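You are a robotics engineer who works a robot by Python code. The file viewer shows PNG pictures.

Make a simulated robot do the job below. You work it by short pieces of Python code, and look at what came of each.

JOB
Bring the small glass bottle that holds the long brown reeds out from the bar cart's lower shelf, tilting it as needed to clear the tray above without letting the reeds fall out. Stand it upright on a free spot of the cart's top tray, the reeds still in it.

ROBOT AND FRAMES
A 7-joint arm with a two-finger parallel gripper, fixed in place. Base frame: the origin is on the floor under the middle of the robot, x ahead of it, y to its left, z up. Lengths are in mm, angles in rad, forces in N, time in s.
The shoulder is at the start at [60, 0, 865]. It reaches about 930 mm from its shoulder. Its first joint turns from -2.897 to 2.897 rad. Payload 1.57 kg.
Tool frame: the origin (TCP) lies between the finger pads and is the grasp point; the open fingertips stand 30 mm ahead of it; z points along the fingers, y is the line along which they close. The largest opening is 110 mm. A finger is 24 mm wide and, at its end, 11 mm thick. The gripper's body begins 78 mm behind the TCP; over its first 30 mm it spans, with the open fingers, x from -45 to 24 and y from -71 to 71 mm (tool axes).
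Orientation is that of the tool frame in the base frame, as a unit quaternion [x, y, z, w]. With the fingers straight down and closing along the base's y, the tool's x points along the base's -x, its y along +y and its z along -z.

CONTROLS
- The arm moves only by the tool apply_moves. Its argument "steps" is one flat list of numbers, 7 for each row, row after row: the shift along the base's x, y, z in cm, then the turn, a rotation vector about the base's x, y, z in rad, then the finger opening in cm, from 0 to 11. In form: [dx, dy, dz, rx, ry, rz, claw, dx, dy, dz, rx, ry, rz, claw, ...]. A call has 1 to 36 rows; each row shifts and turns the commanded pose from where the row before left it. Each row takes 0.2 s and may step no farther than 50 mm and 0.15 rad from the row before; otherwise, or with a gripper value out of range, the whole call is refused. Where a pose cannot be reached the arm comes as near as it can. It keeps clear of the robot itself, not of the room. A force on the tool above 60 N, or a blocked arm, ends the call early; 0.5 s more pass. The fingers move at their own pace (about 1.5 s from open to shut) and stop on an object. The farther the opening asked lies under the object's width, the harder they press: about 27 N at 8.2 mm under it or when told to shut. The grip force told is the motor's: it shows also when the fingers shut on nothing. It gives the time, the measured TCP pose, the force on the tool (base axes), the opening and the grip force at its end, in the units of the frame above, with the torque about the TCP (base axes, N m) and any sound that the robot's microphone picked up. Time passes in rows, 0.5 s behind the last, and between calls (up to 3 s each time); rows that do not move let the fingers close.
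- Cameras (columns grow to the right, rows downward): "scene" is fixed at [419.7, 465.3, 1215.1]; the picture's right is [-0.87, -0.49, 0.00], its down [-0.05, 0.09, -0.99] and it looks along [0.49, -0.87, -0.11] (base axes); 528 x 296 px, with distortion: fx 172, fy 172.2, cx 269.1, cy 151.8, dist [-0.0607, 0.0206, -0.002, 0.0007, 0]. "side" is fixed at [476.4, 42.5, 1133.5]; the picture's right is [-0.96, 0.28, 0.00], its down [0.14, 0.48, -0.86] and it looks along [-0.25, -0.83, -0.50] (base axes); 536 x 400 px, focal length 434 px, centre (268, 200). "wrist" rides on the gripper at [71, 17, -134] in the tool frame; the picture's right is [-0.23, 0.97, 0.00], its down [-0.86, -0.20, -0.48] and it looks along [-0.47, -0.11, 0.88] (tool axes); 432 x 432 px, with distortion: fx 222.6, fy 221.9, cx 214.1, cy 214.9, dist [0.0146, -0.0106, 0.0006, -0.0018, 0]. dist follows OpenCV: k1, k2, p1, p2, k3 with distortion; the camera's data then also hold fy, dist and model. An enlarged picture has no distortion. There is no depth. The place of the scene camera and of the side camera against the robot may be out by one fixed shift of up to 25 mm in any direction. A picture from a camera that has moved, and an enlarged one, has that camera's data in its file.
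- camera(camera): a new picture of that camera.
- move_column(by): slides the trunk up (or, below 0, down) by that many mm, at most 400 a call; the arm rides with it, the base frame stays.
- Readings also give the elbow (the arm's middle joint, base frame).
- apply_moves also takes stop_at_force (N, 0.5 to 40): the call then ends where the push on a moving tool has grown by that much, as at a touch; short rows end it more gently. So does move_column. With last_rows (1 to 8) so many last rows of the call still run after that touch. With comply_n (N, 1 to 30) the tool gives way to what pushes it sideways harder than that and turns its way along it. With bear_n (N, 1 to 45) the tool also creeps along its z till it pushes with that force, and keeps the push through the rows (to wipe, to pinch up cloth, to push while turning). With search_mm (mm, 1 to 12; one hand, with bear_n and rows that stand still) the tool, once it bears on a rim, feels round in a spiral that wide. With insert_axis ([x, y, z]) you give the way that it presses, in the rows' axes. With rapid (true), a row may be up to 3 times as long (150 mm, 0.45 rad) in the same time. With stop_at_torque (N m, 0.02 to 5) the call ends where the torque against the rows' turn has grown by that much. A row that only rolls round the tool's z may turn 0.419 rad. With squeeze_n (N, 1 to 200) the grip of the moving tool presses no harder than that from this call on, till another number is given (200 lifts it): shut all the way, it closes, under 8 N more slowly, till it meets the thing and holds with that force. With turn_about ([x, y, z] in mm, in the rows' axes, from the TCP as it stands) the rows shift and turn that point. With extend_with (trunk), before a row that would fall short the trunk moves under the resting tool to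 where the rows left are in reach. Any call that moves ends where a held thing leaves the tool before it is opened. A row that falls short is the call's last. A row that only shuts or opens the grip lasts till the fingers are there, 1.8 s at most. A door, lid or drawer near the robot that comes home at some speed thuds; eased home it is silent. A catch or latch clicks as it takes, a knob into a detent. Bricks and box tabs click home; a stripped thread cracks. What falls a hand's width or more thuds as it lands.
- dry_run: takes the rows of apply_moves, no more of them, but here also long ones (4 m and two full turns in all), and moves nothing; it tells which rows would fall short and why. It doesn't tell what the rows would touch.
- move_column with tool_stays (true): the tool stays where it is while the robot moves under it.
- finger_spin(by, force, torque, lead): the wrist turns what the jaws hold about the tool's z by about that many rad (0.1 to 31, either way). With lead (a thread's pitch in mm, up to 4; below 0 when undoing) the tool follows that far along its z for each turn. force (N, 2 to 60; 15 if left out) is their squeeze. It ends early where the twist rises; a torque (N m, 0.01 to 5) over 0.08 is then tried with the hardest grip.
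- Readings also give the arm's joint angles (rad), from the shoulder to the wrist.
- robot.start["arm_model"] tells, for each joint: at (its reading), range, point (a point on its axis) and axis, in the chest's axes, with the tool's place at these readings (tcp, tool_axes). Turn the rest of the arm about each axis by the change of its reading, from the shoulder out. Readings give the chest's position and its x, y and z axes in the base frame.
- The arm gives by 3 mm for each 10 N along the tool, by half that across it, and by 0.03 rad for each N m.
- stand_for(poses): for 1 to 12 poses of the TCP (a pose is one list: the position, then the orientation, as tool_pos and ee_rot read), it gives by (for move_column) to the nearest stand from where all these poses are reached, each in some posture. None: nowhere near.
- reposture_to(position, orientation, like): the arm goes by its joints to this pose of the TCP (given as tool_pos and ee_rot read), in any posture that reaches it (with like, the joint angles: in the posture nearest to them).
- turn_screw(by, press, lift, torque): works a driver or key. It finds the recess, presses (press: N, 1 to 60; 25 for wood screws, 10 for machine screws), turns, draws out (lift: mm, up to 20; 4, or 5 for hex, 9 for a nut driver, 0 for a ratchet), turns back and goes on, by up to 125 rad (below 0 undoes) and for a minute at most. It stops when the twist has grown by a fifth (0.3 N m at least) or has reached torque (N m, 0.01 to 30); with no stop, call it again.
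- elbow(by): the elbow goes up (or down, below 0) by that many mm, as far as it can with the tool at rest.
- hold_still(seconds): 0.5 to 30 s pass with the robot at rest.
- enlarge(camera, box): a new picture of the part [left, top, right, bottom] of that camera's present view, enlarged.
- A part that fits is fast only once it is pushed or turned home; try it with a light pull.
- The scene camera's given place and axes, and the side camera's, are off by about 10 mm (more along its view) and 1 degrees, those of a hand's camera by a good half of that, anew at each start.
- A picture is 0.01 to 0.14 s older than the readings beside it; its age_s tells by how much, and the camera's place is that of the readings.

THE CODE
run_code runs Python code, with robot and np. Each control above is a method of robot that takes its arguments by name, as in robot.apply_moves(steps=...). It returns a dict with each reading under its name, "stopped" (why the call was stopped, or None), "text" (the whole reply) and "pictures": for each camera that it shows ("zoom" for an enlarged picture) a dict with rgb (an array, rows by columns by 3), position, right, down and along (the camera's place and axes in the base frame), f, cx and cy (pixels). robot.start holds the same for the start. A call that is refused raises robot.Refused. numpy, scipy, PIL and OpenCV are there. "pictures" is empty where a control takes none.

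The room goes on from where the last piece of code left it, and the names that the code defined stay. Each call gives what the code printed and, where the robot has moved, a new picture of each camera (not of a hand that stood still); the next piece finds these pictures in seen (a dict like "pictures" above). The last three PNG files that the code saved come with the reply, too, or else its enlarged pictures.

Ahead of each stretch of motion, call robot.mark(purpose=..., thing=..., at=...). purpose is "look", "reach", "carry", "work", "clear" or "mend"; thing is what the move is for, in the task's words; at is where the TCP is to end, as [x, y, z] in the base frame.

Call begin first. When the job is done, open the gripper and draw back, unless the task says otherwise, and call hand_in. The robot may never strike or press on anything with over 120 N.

Request:
begin()

```text
The code runs in /workdir/runs/start0.
time_s: 0.0
tool_pos: [191.9, -392.8, 977.4]
ee_rot: [0.0, 1.0, 0.0, 0.0]
ft_force: [0.2, 0.2, 0.1]
moment: [0.0, -0.04, -0.02]
opening: 109.9
gripper_force: 0.1
joint angles: [1.246, -0.089, 0.227, 1.395, -0.003, 1.607, -1.243]
elbow: [75.1, -40.9, 1170.3]
trunk travel left (down, up): [-272.0, 318.0]
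chest position: [0.8, 0.1, 865.3]
chest axes: [[1.0, 0.0, 0.0], [0.0, 1.0, 0.0], [0.0, 0.0, 1.0]]
at 0 s; pictures: scene, wrist, side
```

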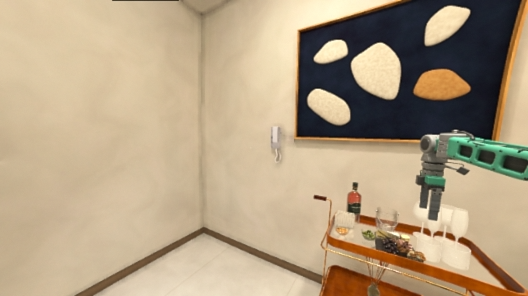

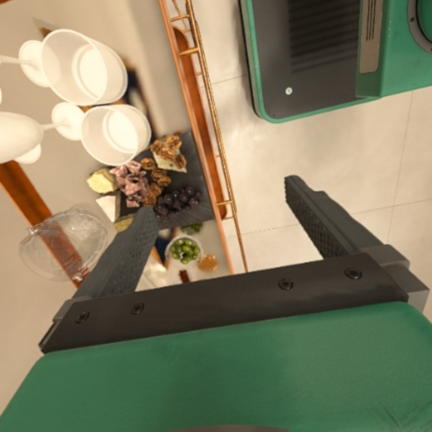

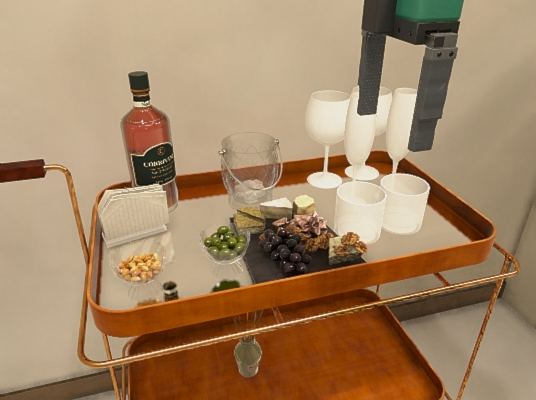

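```python
import json
print({k:v for k,v in robot.start.items() if k not in('pictures',)})
from PIL import Image
def save(p,n): Image.fromarray(np.asarray(p['rgb']).astype(np.uint8)).save(n)
for k,p in robot.start['pictures'].items(): print(k,{a:b for a,b in p.items() if a!='rgb'})
z1=robot.enlarge(camera='side',box=[180,270,320,400])['pictures']['zoom'];save(z1,'z1.png')
z2=robot.enlarge(camera='scene',box=[300,160,528,296])['pictures']['zoom'];save(z2,'z2.png')
z3=robot.enlarge(camera='scene',box=[345,246,405,296])['pictures']['zoom'];save(z3,'z3.png')
print({a:b for a,b in z1.items() if a!='rgb'}, z1['rgb'].shape)
```

```text
{'stopped': None, 'text': 'time_s: 0.0\ntool_pos: [191.9, -392.8, 977.4]\nee_rot: [0.0, 1.0, 0.0, 0.0]\nft_force: [0.2, 0.2, 0.1]\nmoment: [0.0, -0.04, -0.02]\nopening: 109.9\ngripper_force: 0.1\njoint angles: [1.246, -0.089, 0.227, 1.395, -0.003, 1.607, -1.243]\nelbow: [75.1, -40.9, 1170.3]\ntrunk travel left (down, up): [-272.0, 318.0]\nchest position: [0.8, 0.1, 865.3]\nchest axes: [[1.0, 0.0, 0.0], [0.0, 1.0, 0.0], [0.0, 0.0, 1.0]]', 'time_s': 0.0, 'tool_pos': [191.9, -392.8, 977.4], 'ee_rot': [0.0, 1.0, 0.0, 0.0], 'ft_force': [0.2, 0.2, 0.1], 'moment': [0.0, -0.04, -0.02], 'opening': 109.9, 'gripper_force': 0.1, 'joint angles': [1.246, -0.089, 0.227, 1.395, -0.003, 1.607, -1.243], 'elbow': [75.1, -40.9, 1170.3], 'trunk travel left (down, up)': [-272.0, 318.0], 'chest position': [0.8, 0.1, 865.3], 'chest axes': [[1.0, 0.0, 0.0], [0.0, 1.0, 0.0], [0.0, 0.0, 1.0]], 'arm_model': {'at': [1.24634, -0.08831, 0.22707, 1.39452, -0.00297, 1.60815, -1.24337], 'range': [[-2.86234, 2.86234], [-1.46608, 2.05949], [-0.45379, 1.65806], [0.03491, 2.56563], [-1.46608, 1.46608], [-2.00713, 2.00713], [-3.00197, 3.00197]], 'point': [[60.0, 0.0, -164.0], [60.0,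 0.0, 0.1], [55.6, 13.1, 155.9], [74.3, -42.2, 305.6], [167.1, -318.4, 353.6], [192.0, -391.5, 356.5], [192.0, -391.5, 286.5]], 'axis': [[0.0, 0.0, -1.0], [0.9478, 0.3189, 0.0], [0.9478, 0.3189, 0.0], [0.9478, 0.3189, 0.0], [0.0119, -0.0354, -0.9993], [0.9468, 0.3217, -0.0001], [-0.0001, -0.0001, -1.0]], 'slides': [False, False, False, False, False, False, False], 'tcp': [192.0, -391.5, 113.5], 'tool_axes': [[-1.0, -0.0001, 0.0001], [-0.0001, 1.0, -0.0001], [-0.0001, -0.0001, -1.0]]}}
scene {'position': array([ 419.7,  465.3, 1215.1]), 'right': array([-0.8702, -0.4928,  0.    ]), 'down': array([-0.052 ,  0.0918, -0.9944]), 'along': array([ 0.49  , -0.8653, -0.1055]), 'f': 172.0, 'cx': 269.1, 'cy': 151.8, 'fy': 172.2, 'dist': array([-0.0607,  0.0206, -0.002 ,  0.0007,  0.    ]), 'model': 'radial', 'age_s': 0.049}
wrist {'position': array([ 120. , -374.8, 1112.3]), 'right': array([2.272e-01, 9.739e-01, 1.000e-04]), 'down': array([ 0.8555, -0.1996,  0.4778]), 'along': array([ 0.4653, -0.1085, -0.8784]), 'f': 222.6, 'cx': 214.1, 'cy': 214.9, 'fy': 221.9, 'dist': array([ 0.0146, -0.0106,  0.0006, -0.0018,  0.    ]), 'model': 'radial', 'age_s': 0.043}
side {'position': array([ 476.4,   42.5, 1133.5]), 'right': array([-0.9589,  0.2838,  0.    ]), 'down': array([ 0.143 ,  0.4834, -0.8636]), 'along': array([-0.2451, -0.8281, -0.5041]), 'f': 433.9, 'cx': 268.0, 'cy': 200.0, 'age_s': 0.066}
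{'position': array([ 476.4,   42.5, 1133.5]), 'right': array([-0.9589,  0.2838,  0.    ]), 'down': array([ 0.143 ,  0.4834, -0.8636]), 'along': array([-0.2451, -0.8281, -0.5041]), 'f': 1335.1, 'cx': 323.4, 'cy': -215.4, 'age_s': 0.066} (400, 536, 3)
at 0 s; pictures: z1.png, z2.png, z3.png
```

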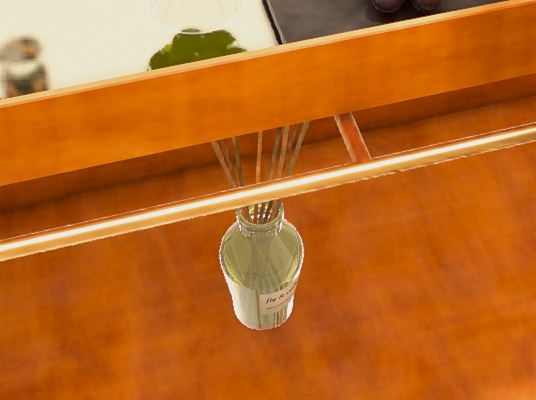

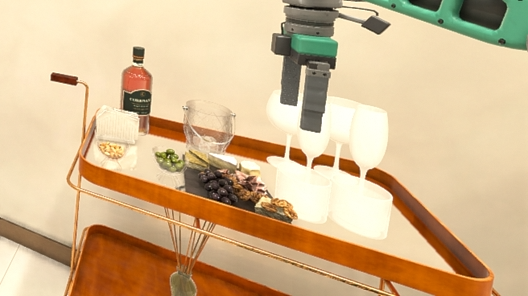

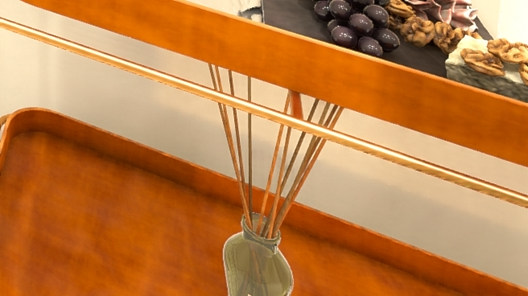

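```python
import cv2
from PIL import ImageDraw
def ray(p,u,v):
    if 'dist' in p and p.get('dist') is not None:
        K=np.array([[p['f'],0,p['cx']],[0,p.get('fy',p['f']),p['cy']],[0,0,1]])
        x,y=cv2.undistortPoints(np.array([[[u,v]]],float),K,np.array(p['dist'],float))[0,0]
    else:
        x,y=(u-p['cx'])/p['f'],(v-p['cy'])/p.get('fy',p['f'])
    d=np.array(p['along'])+x*np.array(p['right'])+y*np.array(p['down'])
    return np.array(p['position'],float),d/np.linalg.norm(d)
def proj(p,X):
    X=np.atleast_2d(np.array(X,float))-np.array(p['position'])
    c=np.stack([X@np.array(p['right']),X@np.array(p['down']),X@np.array(p['along'])],1)
    K=np.array([[p['f'],0,p['cx']],[0,p.get('fy',p['f']),p['cy']],[0,0,1]])
    d=np.array(p['dist'],float) if p.get('dist') is not None else np.zeros(5)
    return cv2.projectPoints(c,np.zeros(3),np.zeros(3),K,d)[0][:,0]
def tri(*obs):
    A=np.zeros((3,3));b=np.zeros(3);rs=[]
    for p,u,v in obs:
        o,d=ray(p,u,v);M=np.eye(3)-np.outer(d,d);A+=M;b+=M@o;rs.append((o,M))
    X=np.linalg.solve(A,b)
    return X.round(1),[round(float(np.linalg.norm(M@(X-o))),1) for o,M in rs]
def onz(p,u,v,z):
    o,d=ray(p,u,v);return (o+d*(z-o[2])/d[2]).round(1)
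def zoom(cam,box,name=None,s=2,grid=50):
    p=robot.enlarge(camera=cam,box=box)['pictures']['zoom']
    if name: show(p,name,s,grid)
    return p
def show(p,name,s=2,grid=50,pts=None):
    im=Image.fromarray(np.asarray(p['rgb']).astype(np.uint8));w,h=im.size
    im=im.resize((w*s,h*s),Image.BICUBIC);d=ImageDraw.Draw(im)
    if grid:
        for x in range(0,w,grid):
            d.line([((x+.5)*s,0),((x+.5)*s,8)],fill=(0,0,255));d.text(((x+.5)*s+2,8),str(x),fill=(0,0,255))
            for y in range(grid,h,grid):
                d.line([((x+.5)*s-2,(y+.5)*s),((x+.5)*s+2,(y+.5)*s)],fill=(0,0,255));d.line([((x+.5)*s,(y+.5)*s-2),((x+.5)*s,(y+.5)*s+2)],fill=(0,0,255))
        for y in range(0,h,grid):
            d.line([(0,(y+.5)*s),(8,(y+.5)*s)],fill=(0,0,255));d.text((10,(y+.5)*s),str(y),fill=(0,0,255))
    if pts is not None:
        for u,v in proj(p,pts):
            if abs(u)<5000 and abs(v)<5000: d.ellipse([(u+.5)*s-1.5,(v+.5)*s-1.5,(u+.5)*s+1.5,(v+.5)*s+1.5],fill=(0,255,255))
    im.save(name)
S0=robot.start['pictures']
sA=zoom('side',[60,160,300,400],'a.png')
sB=zoom('side',[290,160,536,400],'b.png')
wA=zoom('wrist',[0,0,300,300],'c.png')
```

```text
at 0 s; pictures: a.png, b.png, c.png
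```

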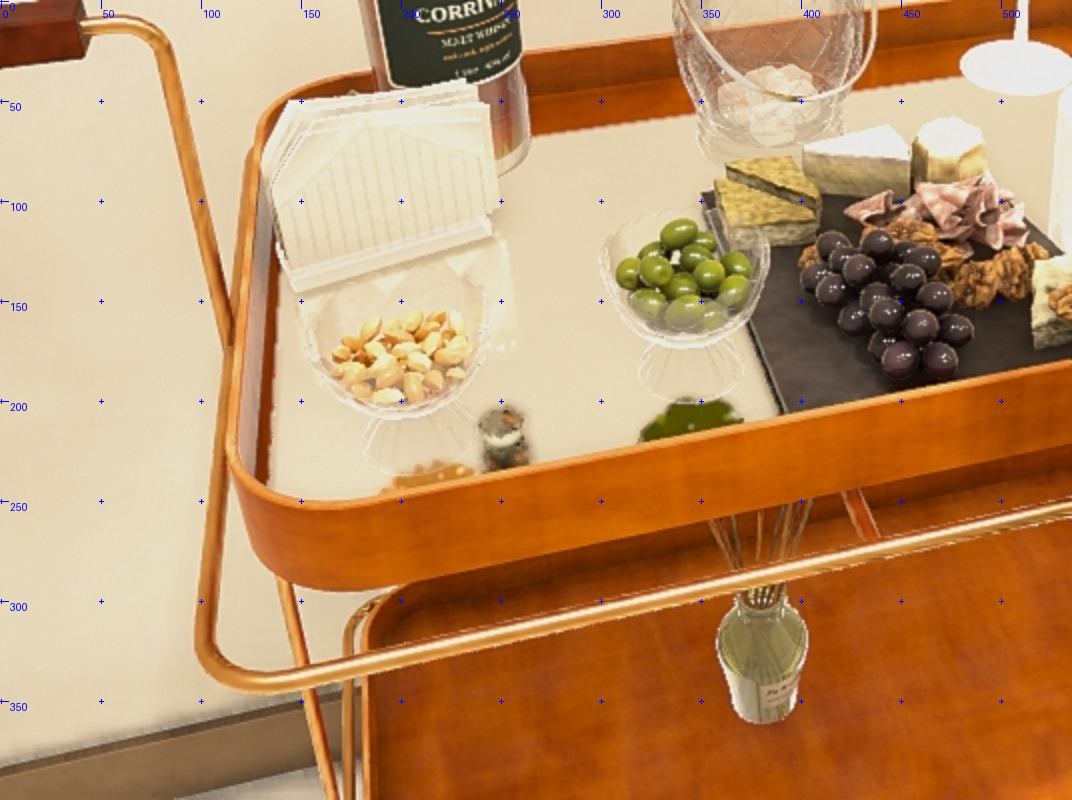

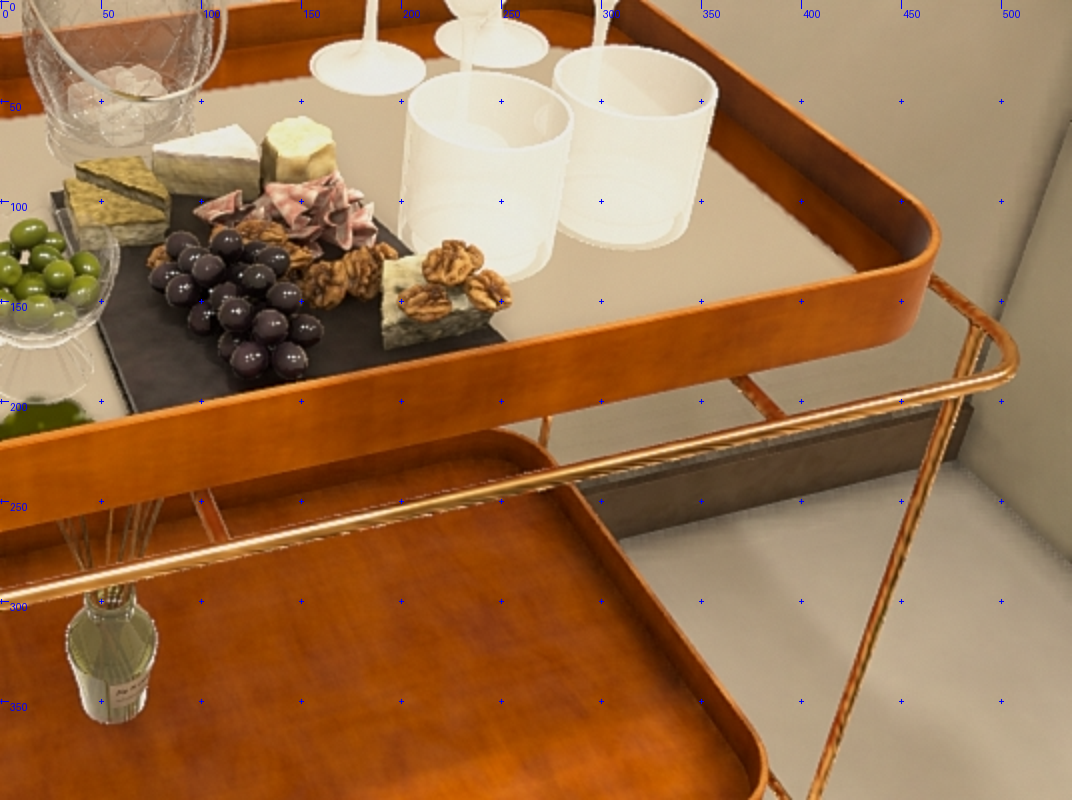

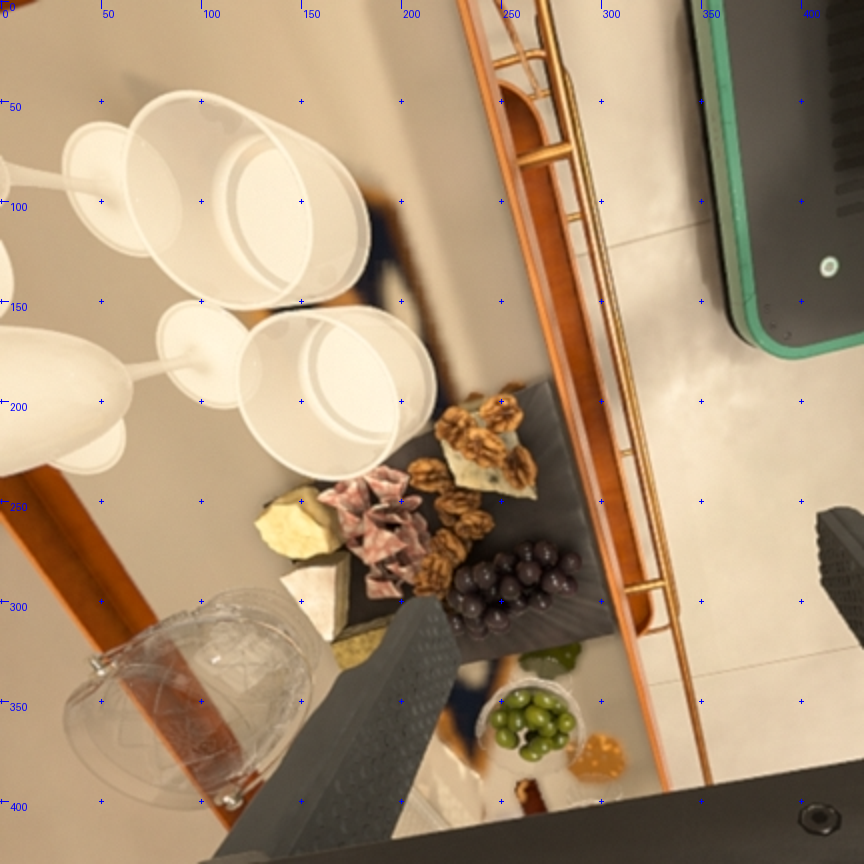

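```python
cA=zoom('scene',[305,175,415,260],'a.png')
cB=zoom('scene',[310,230,420,296],'b.png')
cC=zoom('scene',[400,215,528,296],'c.png')
```

```text
at 0 s; pictures: a.png, b.png, c.png
```

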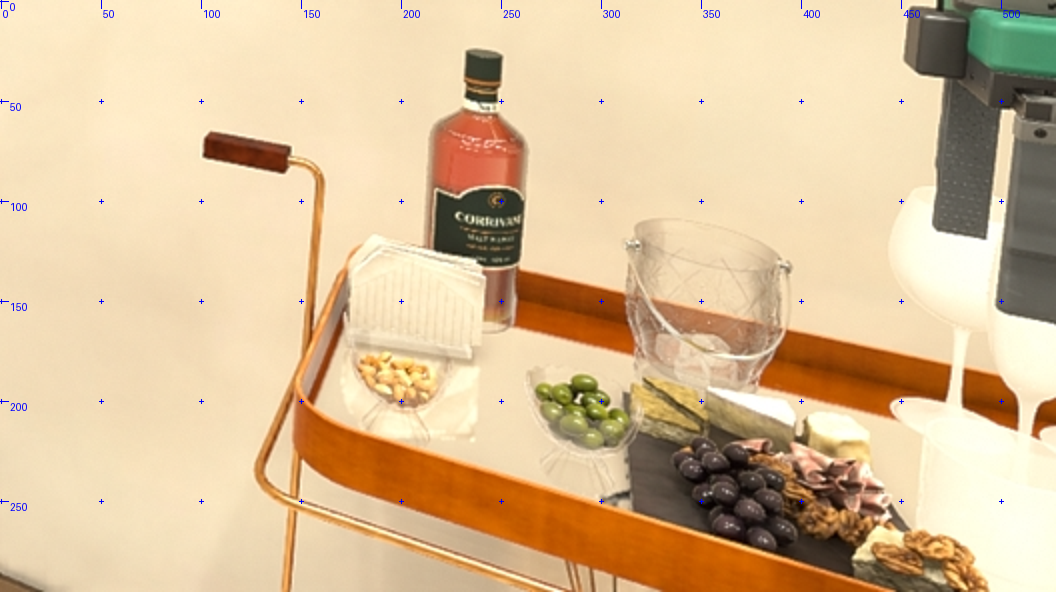

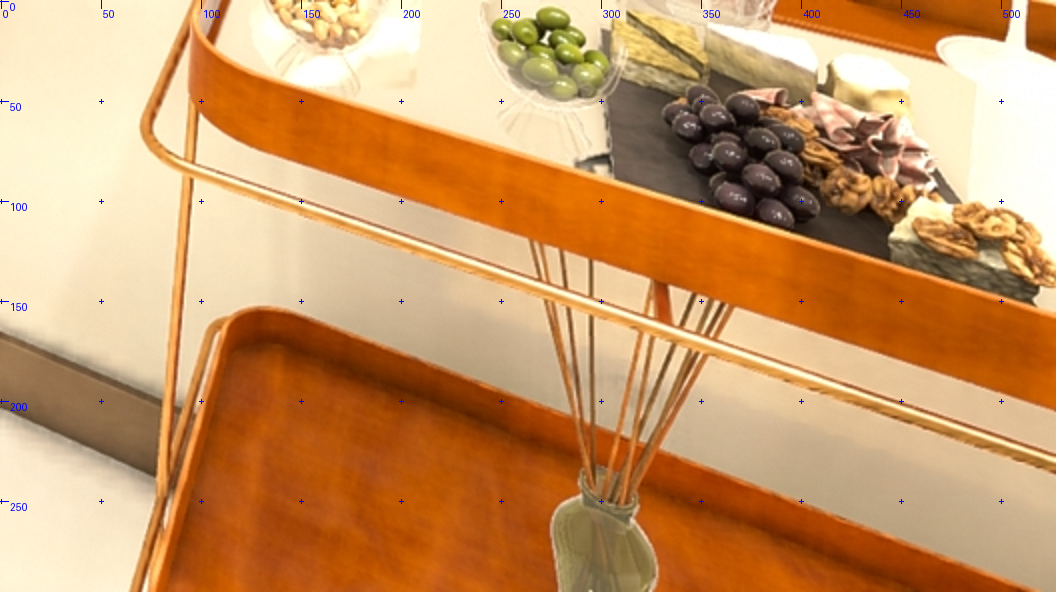

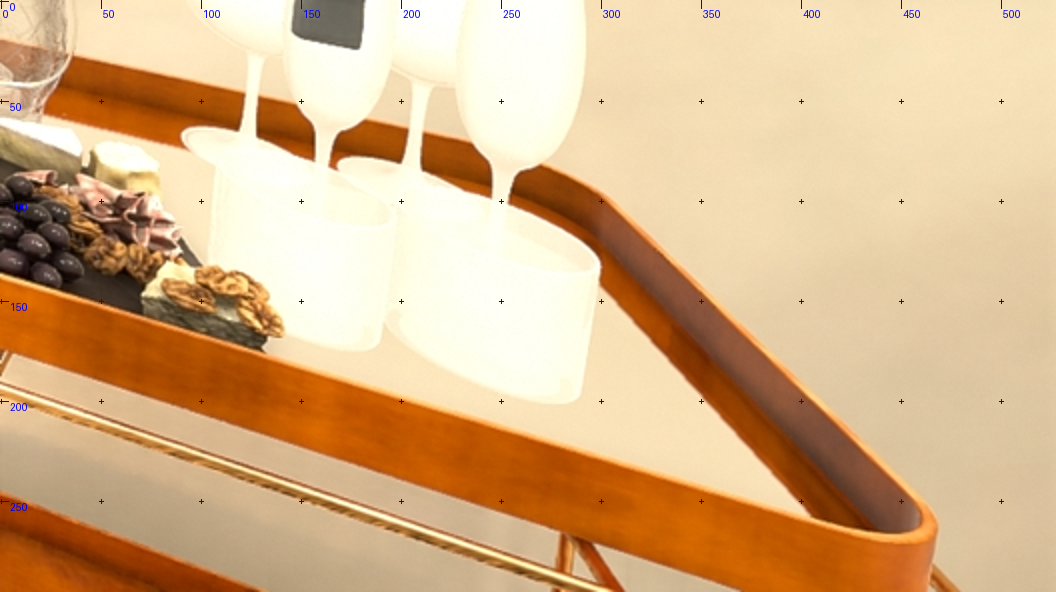

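```python
def H(p,u,v,s=2): return (p,u/s-.5,v/s-.5)
sd=S0['side'];sc=S0['scene'];w0=S0['wrist']
print('junc1 s+w',tri(H(sA,880,551),H(wA,668,583)))
print('junc1 s+c',tri(H(sA,880,551),H(cB,667,333)))
print('junc1 w+c',tri(H(wA,668,583),H(cB,667,333)))
print('junc2 s+w',tri(H(sB,782,425),H(wA,574,149)))
print('neck s+c',tri(H(sA,762,597),H(cB,608,492)))
print('cap',tri((sd,137,74),H(cA,483,53)))
print('olive',tri(H(sA,679,234),H(cB,552,18)))
print('tumbler1 rim',tri(H(sB,490,110),H(wA,317,394)))
print('tumbler2 rim',tri(H(sB,635,82),H(wA,218,200)))
print('cheese',tri(H(sB,298,135),H(wA,297,528)),tri(H(sB,298,135),H(cB,868,70)))
print('wine foot',tri(H(sB,368,62),H(cA,955,410)))
print('slate corner',tri(H(sA,702,192),H(cA,632,415)))
print('cheese corner low',tri(H(sB,385,348),H(wA,537,498)))
sC=zoom('side',[330,0,536,170],'a.png')
cD=zoom('scene',[400,160,470,230],'b.png')
sD=zoom('side',[210,320,290,387],'c.png')
T=np.array([191.9,-392.8,977.4])
pts=[T+[sx*12,sy*55,-30] for sx in(-1,1) for sy in (-1,1)]+[T+[sx*12,sy*66,-30] for sx in(-1,1) for sy in (-1,1)]
show(sC,'a.png',pts=pts);show(cD,'b.png',pts=pts)
```

```text
junc1 s+w (array([ 330.5, -382.1,  665.2]), [2.3, 2.3])
junc1 s+c (array([ 302.5, -469.8,  561.1]), [6.1, 6.1])
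junc1 w+c (array([ 332.2, -378.1,  632.2]), [15.7, 15.7])
junc2 s+w (array([  51. , -383.1,  663.9]), [1.6, 1.6])
neck s+c (array([ 294. , -793.2,  180.5]), [5.8, 5.8])
cap (array([ 466.3, -530.9,  975.8]), [22.6, 22.6])
olive (array([ 356.8, -721.8,  606. ]), [7.2, 7.2])
tumbler1 rim (array([ 136.9, -538.2,  766.9]), [0.0, 0.0])
tumbler2 rim (array([  48.8, -543.9,  767.2]), [0.5, 0.5])
cheese (array([ 213.1, -609.1,  723.7]), [1.5, 1.5]) (array([ 163.1, -752.4,  619.2]), [16.1, 16.1])
wine foot (array([  55. , -877.6,  597.9]), [15.1, 15.1])
slate corner (array([  287.6, -1029.1,   429.6]), [14.4, 14.4])
cheese corner low (array([ 231.4, -453.4,  700. ]), [4.1, 4.1])
at 0 s; pictures: c.png, a.png, b.png
```

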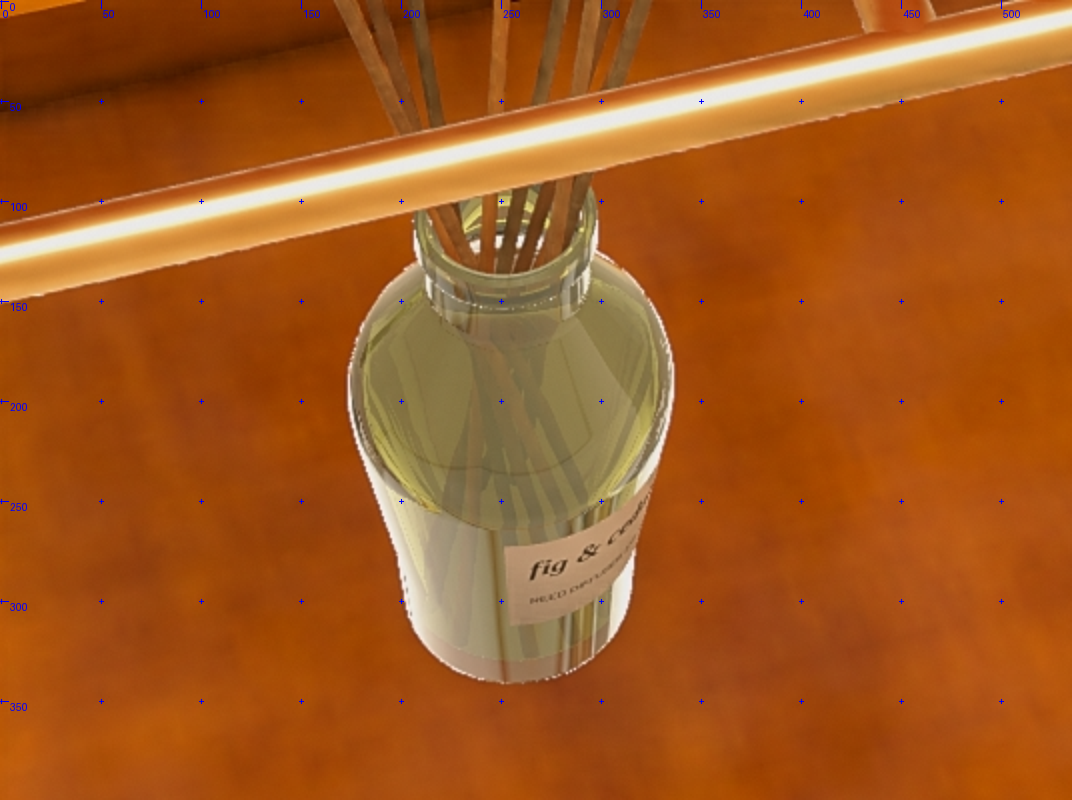

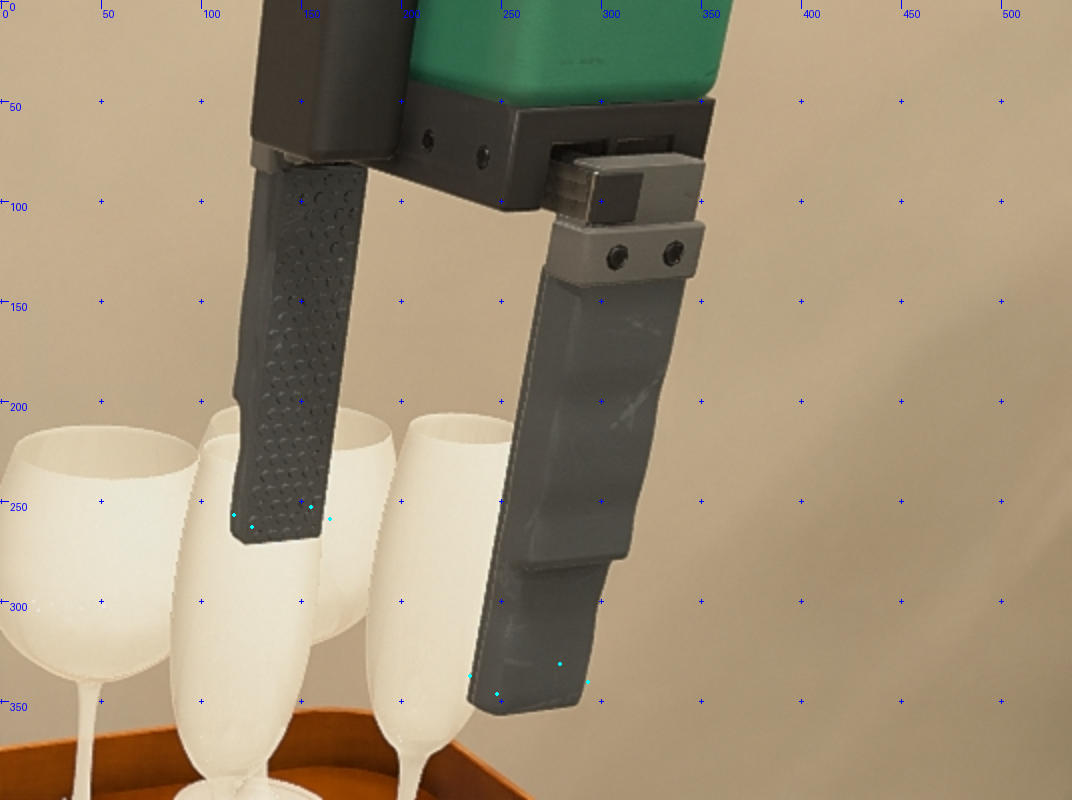

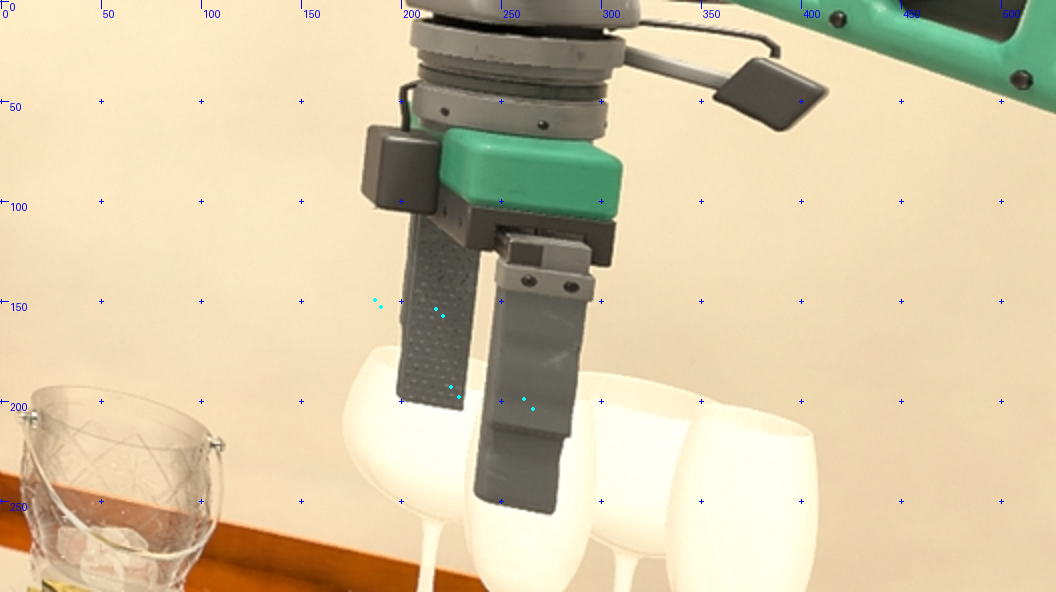

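```python
wB=zoom('wrist',[80,120,240,290],'a.png')
sE=zoom('side',[195,185,375,300],'b.png')
cE=zoom('scene',[358,224,430,268],'c.png')
```

```text
at 0 s; pictures: a.png, b.png, c.png
```

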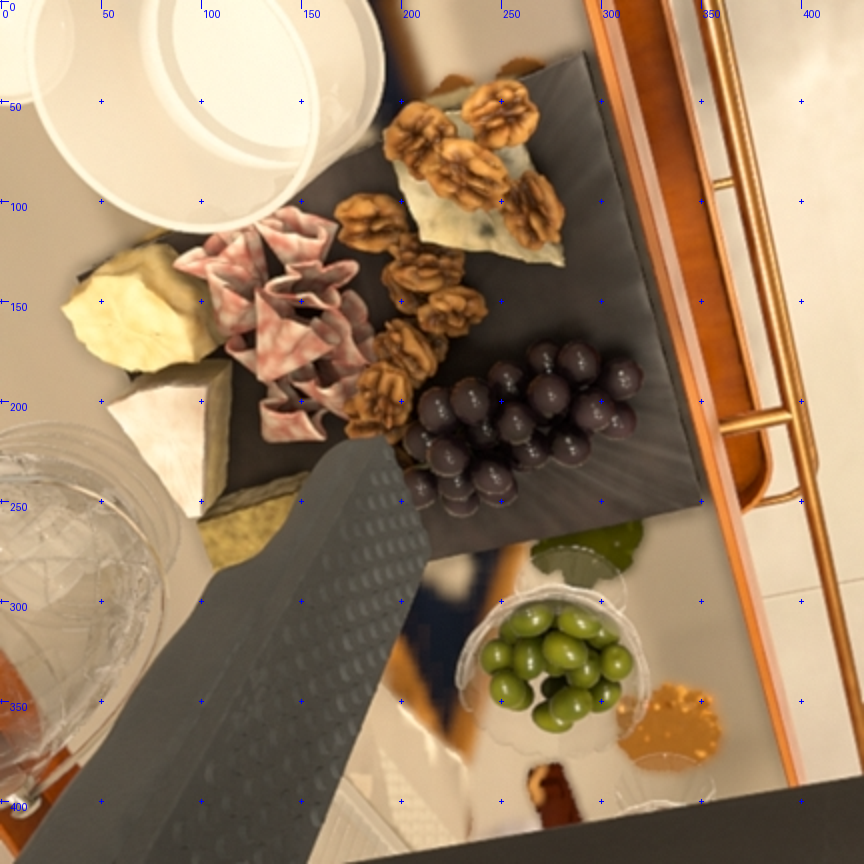

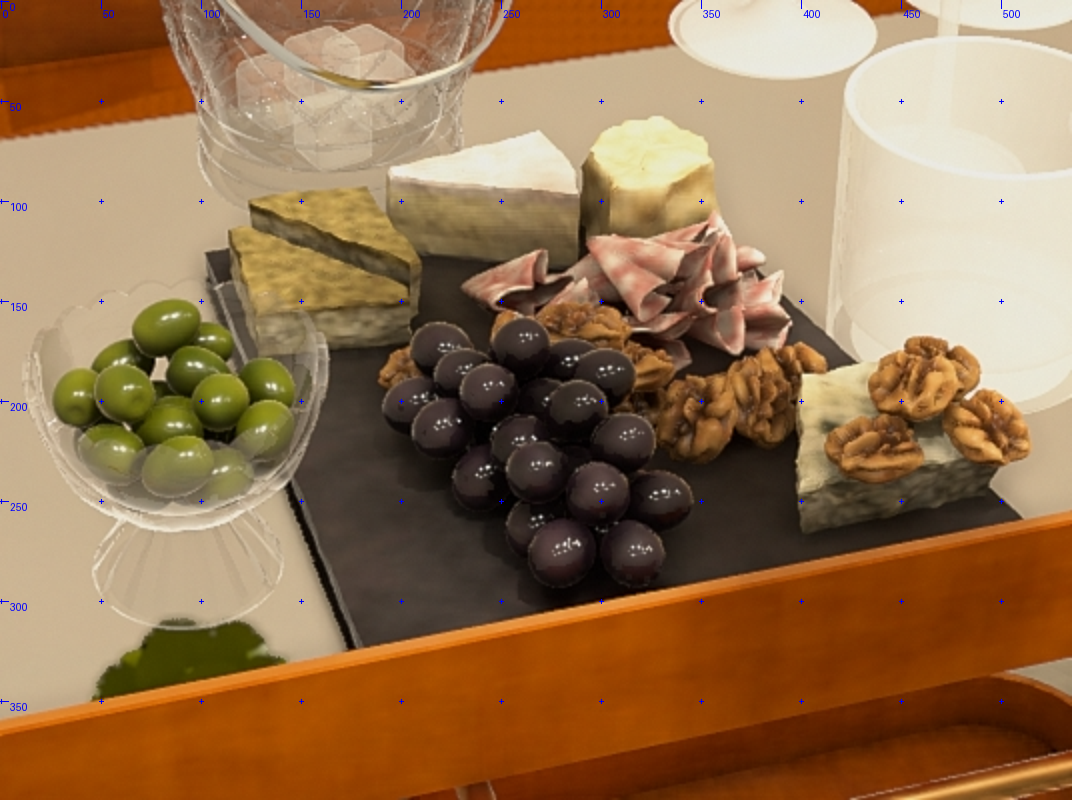

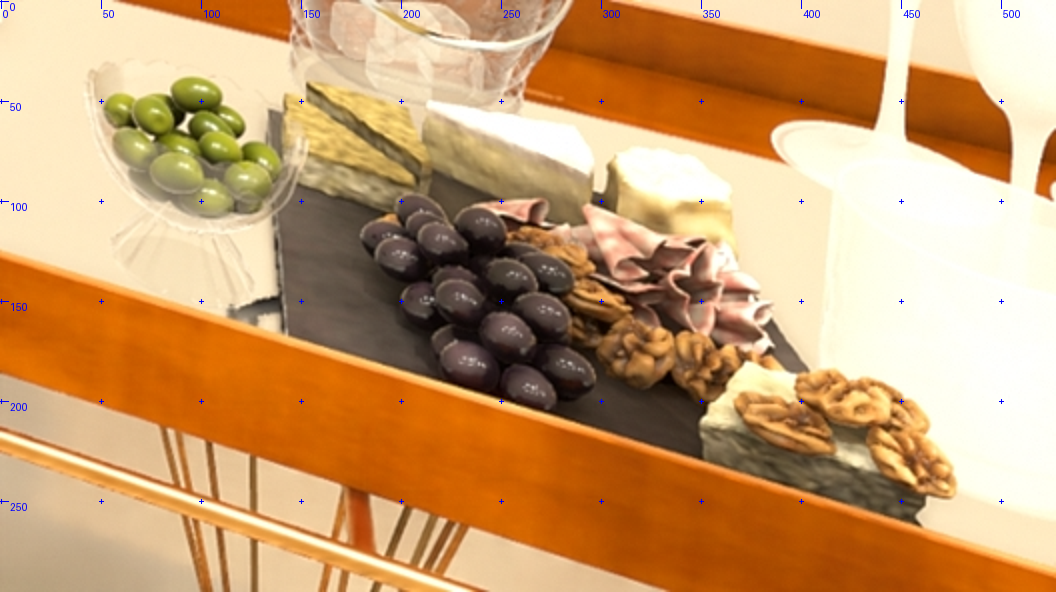

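```python
wC=zoom('wrist',[110,130,340,290]);show(wC,'a.png',pts=pts)
wD=zoom('wrist',[140,0,250,110],'b.png')
wE=zoom('wrist',[170,130,280,240],'c.png')
```

```text
at 0 s; pictures: a.png, b.png, c.png
```

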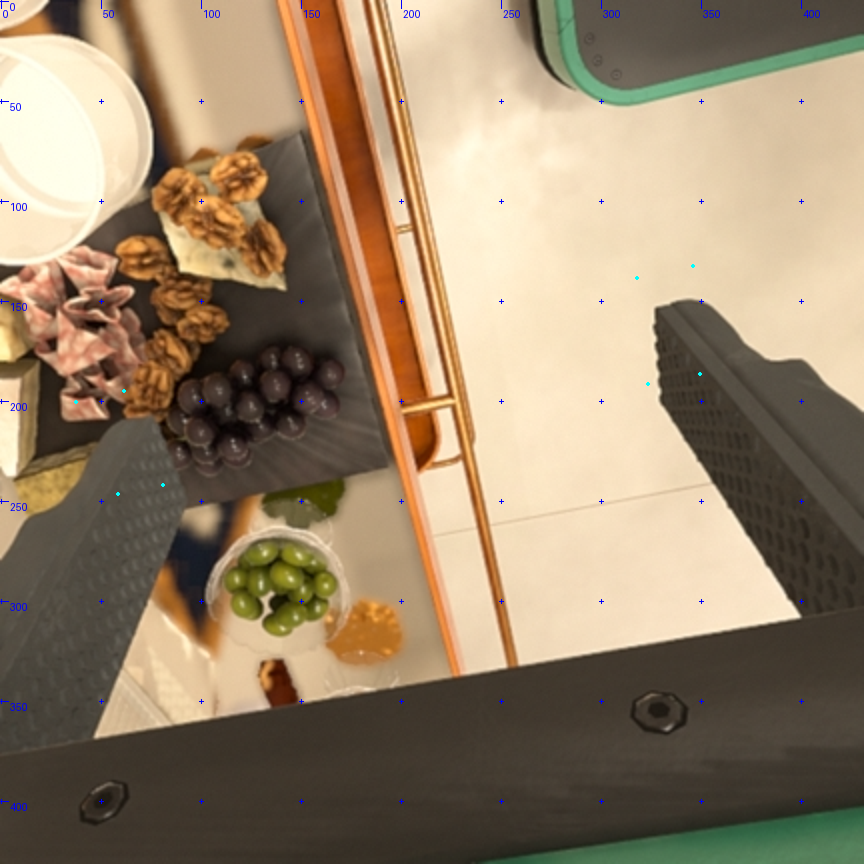

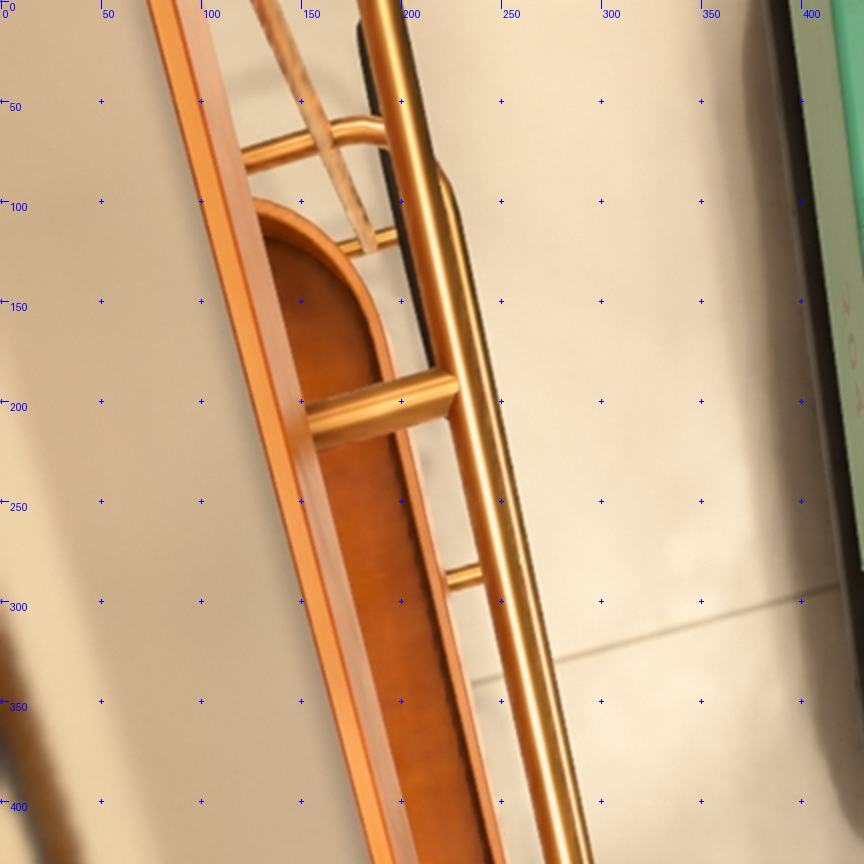

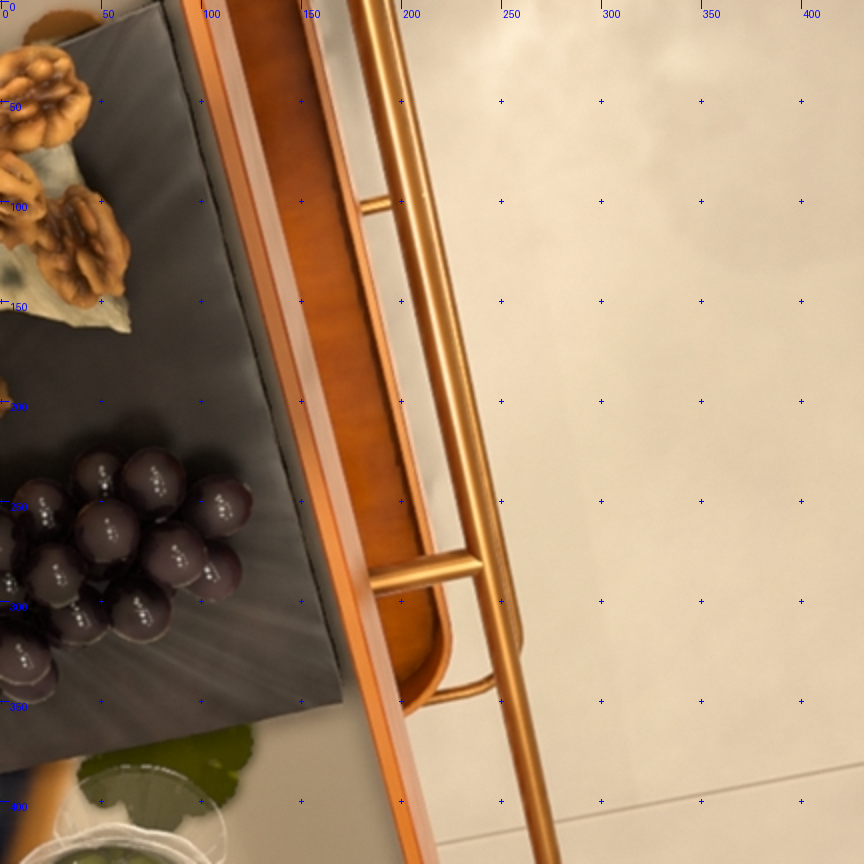

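```python
from scipy.optimize import least_squares
from scipy.spatial.transform import Rotation as Rot
def corr(p,c):
    # c: rotation vec (3) and shift (3) in base axes
    R=Rot.from_rotvec(c[:3]).as_matrix();q=dict(p)
    for k in('right','down','along'): q[k]=R@np.array(p[k])
    q['position']=np.array(p['position'])+c[3:]
    return q
for p in (sA,sB,sC,sD,sE,z1,sd): p['cam']=0
for p in (cA,cB,cC,cD,cE,z2,z3,sc): p['cam']=1
for p in (wA,wB,wC,wD,wE,w0): p['cam']=2
F=lambda x,y:T+[x,y,-30]
known=[(F(12,-55),H(sC,246,544)),(F(-12,-55),H(sC,320,537)),(F(12,55),H(sC,468,699)),(F(12,65),H(sC,495,716)),(F(-12,65),H(sC,579,704)),
(F(12,-55),H(cD,400,400)),(F(-12,-55),H(cD,463,410)),(F(12,65),H(cD,480,502)),(F(-12,65),H(cD,555,514)),
(F(-12,55),H(wC,656,309)),(F(12,55),H(wC,661,403)),(F(-12,-55),H(wC,157,420)),(F(12,-55),H(wC,186,507))]
P={'blue':[H(wB,564,265),H(sE,802,497),H(cE,701,422)],
'wh1':[H(wB,108,407),H(sE,539,131)],
'wh2':[H(wB,204,390),H(sE,578,193),H(cE,592,172)],
'wh3':[H(wB,195,517),H(sE,389,172),H(cE,428,107)],
'g1':[H(wB,622,378),H(sE,632,553),H(cE,529,387)],
'g2':[H(wB,578,361),H(sE,662,498),H(cE,567,370)],
'g3':[H(wB,548,394),H(sE,597,491),H(cE,507,335)],
'g4':[H(wB,593,411),H(sE,561,551),H(cE,470,366)],
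'o1':[H(wB,509,688),H(sE,166,326),H(cE,196,94)],
'o2':[H(wB,616,662),H(sE,177,466),H(cE,176,171)],
'j1':[H(wE,487,562),H(sA,881,551),H(cB,667,333)],
'j2':[H(wD,468,390),H(sB,782,425)],
't1':[H(sB,490,110),H(wA,317,394)],
't2':[H(sB,635,82),H(wA,218,200)],
'cap':[(sd,137,73.5),H(cA,483,53)],
'neck':[H(sD,505,226),H(cB,608,489)],
'slate':[H(sE,206,252),H(cE,270,110)],
'handle':[H(sA,86,27),H(cA,290,160)],
}
names=list(P)
def res(x):
    C=x[:18].reshape(3,6);X=x[18:].reshape(-1,3);r=[]
    def e(X,o,sig):
        p,u,v=o;q=corr(p,C[p['cam']]);oo,d=ray(q,u,v);w=X-oo;w/=np.linalg.norm(w)
        return list((w-d)/sig)
    for Xk,o in known: r+=e(Xk,o,0.002 if o[0]['cam']<2 else 0.008)
    for i,n in enumerate(names):
        for o in P[n]: r+=e(X[i],o,0.0015 if n[0]!='t' else 0.004)
    r+=list(C[0,:3]/0.015)+list(C[1,:3]/0.015)+list(C[2,:3]/0.009)
    r+=list(C[0,3:]/16)+list(C[1,3:]/16)+list(C[2,3:]/4)
    r+=[(X[names.index('j1'),2]-X[names.index('j2'),2])/0.7]
    return np.array(r)
x0=np.concatenate([np.zeros(18)]+[tri(*P[n][:2])[0] for n in names])
sol=least_squares(res,x0,x_scale=np.array(([0.01]*3+[10]*3)*3+[10]*(len(x0)-18)))
C=sol.x[:18].reshape(3,6);np.set_printoptions(suppress=True,precision=4,linewidth=150);print(C,sol.cost)
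cov=np.linalg.inv(sol.jac.T@sol.jac);sg=np.sqrt(np.diag(cov))[18:].reshape(-1,3)
for n,X,s in zip(names,sol.x[18:].reshape(-1,3),sg): print(n,X.round(1),s.round(1))
```

```text
[[  0.0002   0.0033  -0.0066  -3.3729 -11.1756   0.3889]
 [ -0.0211   0.0134   0.0056   5.8331  -6.9576  19.962 ]
 [ -0.0002  -0.0006  -0.0013  -7.6164  -2.9215   2.1312]] 16.4694249879851
blue [ 224.  -456.6  714.9] [1.5 2.1 3.1]
wh1 [ 234.6 -637.6  726.8] [1.9 4.1 4. ]
wh2 [ 235.9 -598.6  727.5] [1.7 3.5 3.6]
wh3 [ 286.9 -627.5  725.6] [1.9 4.  3.7]
g1 [ 273.2 -448.4  713.2] [1.6 2.1 3.1]
g2 [ 260.6 -461.8  717.7] [1.6 2.2 3. ]
g3 [ 273.4 -478.1  712.1] [1.7 2.4 3.2]
g4 [ 287.3 -464.6  705.1] [1.7 2.3 3.2]
o1 [ 376.8 -521.   754.9] [2.1 2.8 2.9]
o2 [ 383.5 -479.1  741.8] [2.2 2.6 3. ]
j1 [ 323.2 -386.6  670.3] [2.1 2.3 3.5]
j2 [  46.1 -385.9  670.3] [2.4 2.1 3.5]
t1 [ 129.6 -541.   770.4] [2.1 3.6 5. ]
t2 [  42.2 -546.5  771.3] [3.  4.1 5.9]
cap [ 469.4 -715.6  955. ] [ 3.  68.5 16.5]
neck [ 316.9 -635.4  375.4] [ 4.3 12.1 13.4]
slate [ 341.4 -648.3  694.2] [ 3.3 14.2  9. ]
handle [ 620.6 -618.8  850.5] [ 8.6 34.6 14.6]
at 0 s; pictures: none, as the robot has not moved
```

```python
def Q(p): return corr(p,C[p['cam']])
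def HQ(p,u,v,s=2): return (Q(p),u/s-.5,v/s-.5)
def ony(p,u,v,y):
    o,d=ray(p,u,v);return (o+d*(y-o[1])/d[1]).round(1)
def xline(*obs):
    # line parallel to x: intersect rays in the y-z plane
    A=[];b=[]
    for p,u,v in obs:
        o,d=ray(p,u,v);n=np.array([d[2],-d[1]]);n/=np.linalg.norm(n);A.append(n);b.append(n@o[1:])
    A=np.array(A);b=np.array(b);s=np.linalg.lstsq(A,b,rcond=None)[0];return s.round(1),(A@s-b).round(1)
print('top rim front',xline(HQ(sE,540,618),HQ(sB,780,290),HQ(wE,305,440),HQ(wD,270,440),HQ(cE,528,415)))
print('rail',xline(HQ(sA,600,610),HQ(sB,650,458),HQ(wE,535,800),HQ(wD,468,390),HQ(cB,500,277)))
print('top rim back',xline(HQ(sA,600,42),HQ(cA,570,281),HQ(cA,850,341)))
print('low rim back',xline(HQ(sB,450,434),HQ(cB,500,389),HQ(cB,800,502)))
for z in(280,300,320,340):
    print(z,'low rim front',onz(*HQ(wE,380,300),z),onz(*HQ(wD,440,580),z),'back',onz(*HQ(sB,450,434),z),onz(*HQ(cB,500,389),z),onz(*HQ(cB,800,502),z))
    print('   low right',onz(*HQ(sB,680,622),z),'low left',onz(*HQ(sA,366,720),z),onz(*HQ(cB,185,470),z),'low junctions',onz(*HQ(wD,500,570),z-50),onz(*HQ(wE,405,201),z-50))
for z in (720,725,730):
    print(z,'top left',onz(*HQ(sA,240,300),z),onz(*HQ(cA,320,325),z),'right',onz(*HQ(sB,800,115),z),onz(*HQ(cC,770,352),z),'back',onz(*HQ(sA,600,42),z),onz(*HQ(cA,570,281),z),'front',onz(*HQ(sE,540,618),z))
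print('tray bottom front',ony(*HQ(sA,700,520),-411))
print(sD['f'])
for y in (-600,-620,-635):
    print(y,ony(*HQ(sD,505,226),y),ony(*HQ(cB,608,489),y),'shoulder',ony(*HQ(sD,348,385),y),ony(*HQ(sD,674,380),y),'base',ony(*HQ(sD,518,595),y))
```

```text
top rim front (array([-422.7,  720.1]), array([-0.9, -0.5,  0.3,  0.1,  1.1]))
rail (array([-387.2,  668.7]), array([-2.1,  0.9, -1. ,  1.3,  1. ]))
top rim back (array([-812.6,  714.7]), array([-0. ,  0.8, -0.8]))
low rim back (array([-783.5,  307.4]), array([-0. , -0.1,  0.1]))
280 low rim front [ 359.4 -419.2  280. ] [  45.4 -420.1  280. ] back [ -29.8 -810.5  280. ] [ 378.1 -820.3  280. ] [ 178.8 -820.   280. ]
   low right [-102.7 -574.8  280. ] low left [ 586.  -692.5  280. ] [ 588.  -604.7  280. ] low junctions [  43.8 -396.7  230. ] [ 327.4 -398.3  230. ]
300 low rim front [ 353.5 -418.2  300. ] [  47.  -419.1  300. ] back [ -18.  -790.8  300. ] [ 379.1 -793.6  300. ] [ 184.  -793.2  300. ]
   low right [ -89.2 -560.6  300. ] low left [ 583.4 -675.5  300. ] [ 584.6 -582.5  300. ] low junctions [  45.4 -396.3  250. ] [ 322.5 -397.8  250. ]
320 low rim front [ 347.6 -417.3  320. ] [  48.6 -418.1  320. ] back [  -6.2 -771.1  320. ] [ 380.1 -766.8  320. ] [ 189.2 -766.5  320. ]
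   low right [ -75.7 -546.4  320. ] low left [ 580.7 -658.6  320. ] [ 581.2 -560.2  320. ] low junctions [  46.9 -395.8  270. ] [ 317.7 -397.3  270. ]
340 low rim front [ 341.7 -416.3  340. ] [  50.3 -417.1  340. ] back [   5.5 -751.3  340. ] [ 381.1 -740.   340. ] [ 194.3 -739.7  340. ]
   low right [ -62.2 -532.2  340. ] low left [ 578.1 -641.6  340. ] [ 577.8 -538.   340. ] low junctions [  48.5 -395.4  290. ] [ 312.8 -396.9  290. ]
720 top left [ 579.2 -578.5  720. ] [ 578.8 -574.3  720. ] right [ -87.9 -566.5  720. ] [ -88.2 -586.2  720. ] back [ 372.5 -801.9  720. ] [ 382.3 -797.5  720. ] front [ 307.1 -424.1  720. ]
725 top left [ 577.9 -571.2  725. ] [ 577.3 -564.3  725. ] right [ -81.1 -559.3  725. ] [ -83.2 -576.   725. ] back [ 373.8 -791.8  725. ] [ 382.7 -785.3  725. ] front [ 309.1 -418.6  725. ]
730 top left [ 576.6 -563.8  730. ] [ 575.8 -554.3  730. ] right [ -74.3 -552.   730. ] [ -78.2 -565.9  730. ] back [ 375.  -781.8  730. ] [ 383.1 -773.1  730. ] front [ 311.1 -413.1  730. ]
tray bottom front [ 395.  -411.   685.3]
2590.5
-600 [ 325.  -600.   415.8] [ 320.7 -600.   403.1] shoulder [ 354.7 -600.   384.7] [ 294.  -600.   365.5] base [ 324.6 -600.   317.3]
-620 [ 320.3 -620.   393. ] [ 318.7 -620.   387.3] shoulder [ 351. -620.  361.] [ 288.3 -620.   341.2] base [ 319.9 -620.   291.5]
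-635 [ 316.8 -635.   376. ] [ 317.2 -635.   375.6] shoulder [ 348.2 -635.   343.2] [ 284.1 -635.   323. ] base [ 316.4 -635.   272.1]
at 0 s; pictures: none, as the robot has not moved
```

```python
def ortho(p,z,xr=(-130,620),yr=(-830,-360),s=1.5):
    xs=np.arange(xr[1],xr[0],-1/s);ys=np.arange(yr[0],yr[1],1/s)
    XX,YY=np.meshgrid(xs,ys);uv=proj(p,np.stack([XX.ravel(),YY.ravel(),np.full(XX.size,z)],1)).reshape(XX.shape+(2,)).astype(np.float32)
    im=Image.fromarray(cv2.remap(np.asarray(p['rgb']).astype(np.uint8),uv[...,0],uv[...,1],cv2.INTER_CUBIC));d=ImageDraw.Draw(im)
    for x in range(-100,650,50):
        d.text(((xr[1]-x)*s,0),str(x),fill=(0,0,255))
        for y in range(-800,-350,50):
            u,v=(xr[1]-x)*s,(y-yr[0])*s;d.ellipse([u-1,v-1,u+1,v+1],fill=(0,0,255))
    for y in range(-800,-350,50): d.text((0,(y-yr[0])*s),str(y),fill=(0,0,255))
    return im
ortho(Q(sd),683).save('a.png');ortho(Q(w0),683).save('b.png')
print('floor/back wall',ony(*HQ(sA,600,85),-797),ony(*HQ(sA,600,126),-797),ony(*HQ(sA,600,42),-800))
print('slate corners',tri(HQ(sE,206,252),HQ(cE,270,110)),onz(*HQ(wB,584,52),690),onz(*HQ(wB,700,504),690),onz(*HQ(sE,355,645),690),onz(*HQ(sE,1020,515),690),onz(*HQ(sE,206,252),690))
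print('olive foot',tri(HQ(sE,188,568),HQ(wB,574,592)))
print('flute foot',tri((Q(sd),360,193),HQ(wA,207,354)))
for uv in[(713,95),(750,58),(782,60),(828,90),(785,131),(778,40),(640,22)]:
    print(uv,ony(*HQ(cD,*uv),-375)-T)
for uv in[(362,190),(367,127),(380,209),(412,30),(625,50),(405,5),(640,10)]:
    print(uv,ony(*HQ(cD,*uv),-393)-T)
for z in (0,150,300): print(z,onz(Q(w0),262,120,z),onz(Q(w0),242,10,z),onz(Q(w0),350,105,z))
cF=zoom('scene',[405,115,528,225],'c.png')
print(robot.dry_run(steps=[10,10,0,0,0,0,11, 0,0,-50,0,0,0,11]))
```

```text
floor/back wall [ 375.5 -797.   691.9] [ 377.8 -797.   661.8] [ 372.8 -800.   720.9]
slate corners (array([ 341.5, -648.3,  694.1]), [0.3, 0.3]) [ 158.3 -432.5  690. ] [ 346.9 -435.   690. ] [ 344.  -460.8  690. ] [ 154.9 -459.9  690. ] [ 340. -655.  690.]
olive foot (array([ 378.4, -501.1,  691. ]), [0.7, 0.7])
flute foot (array([  96.3, -608.2,  730.6]), [1.8, 1.8])
(713, 95) [-58.7  17.8 148.2]
(750, 58) [-68.1  17.8 165.1]
(782, 60) [-77.3  17.8 165.3]
(828, 90) [-91.4  17.8 154.4]
(785, 131) [-80.9  17.8 135.7]
(778, 40) [-75.4  17.8 173.5]
(640, 22) [-34.1  17.8 177. ]
(362, 190) [46.9 -0.2 85.6]
(367, 127) [ 47.5  -0.2 116.1]
(380, 209) [39.7 -0.2 77.5]
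(412, 30) [ 35.2  -0.2 164. ]
(625, 50) [-36.3  -0.2 162.4]
(405, 5) [ 38.7  -0.2 175.5]
(640, 10) [-39.4  -0.2 180.6]
0 [ 266.5 -186.2    0. ] [-135.1 -209.9    0. ] [294.7 206.3   0. ]
150 [ 245.8 -212.   150. ] [-101.8 -232.5  150. ] [270.1 127.7 150. ]
300 [ 225.  -237.8  300. ] [ -68.5 -255.   300. ] [245.6  49.1 300. ]
{'stopped': None, 'text': 'every row is in reach', 'every row is in reach': '', 'pictures': {}}
at 0 s; pictures: scene, wrist, side, a.png, b.png, c.png
```

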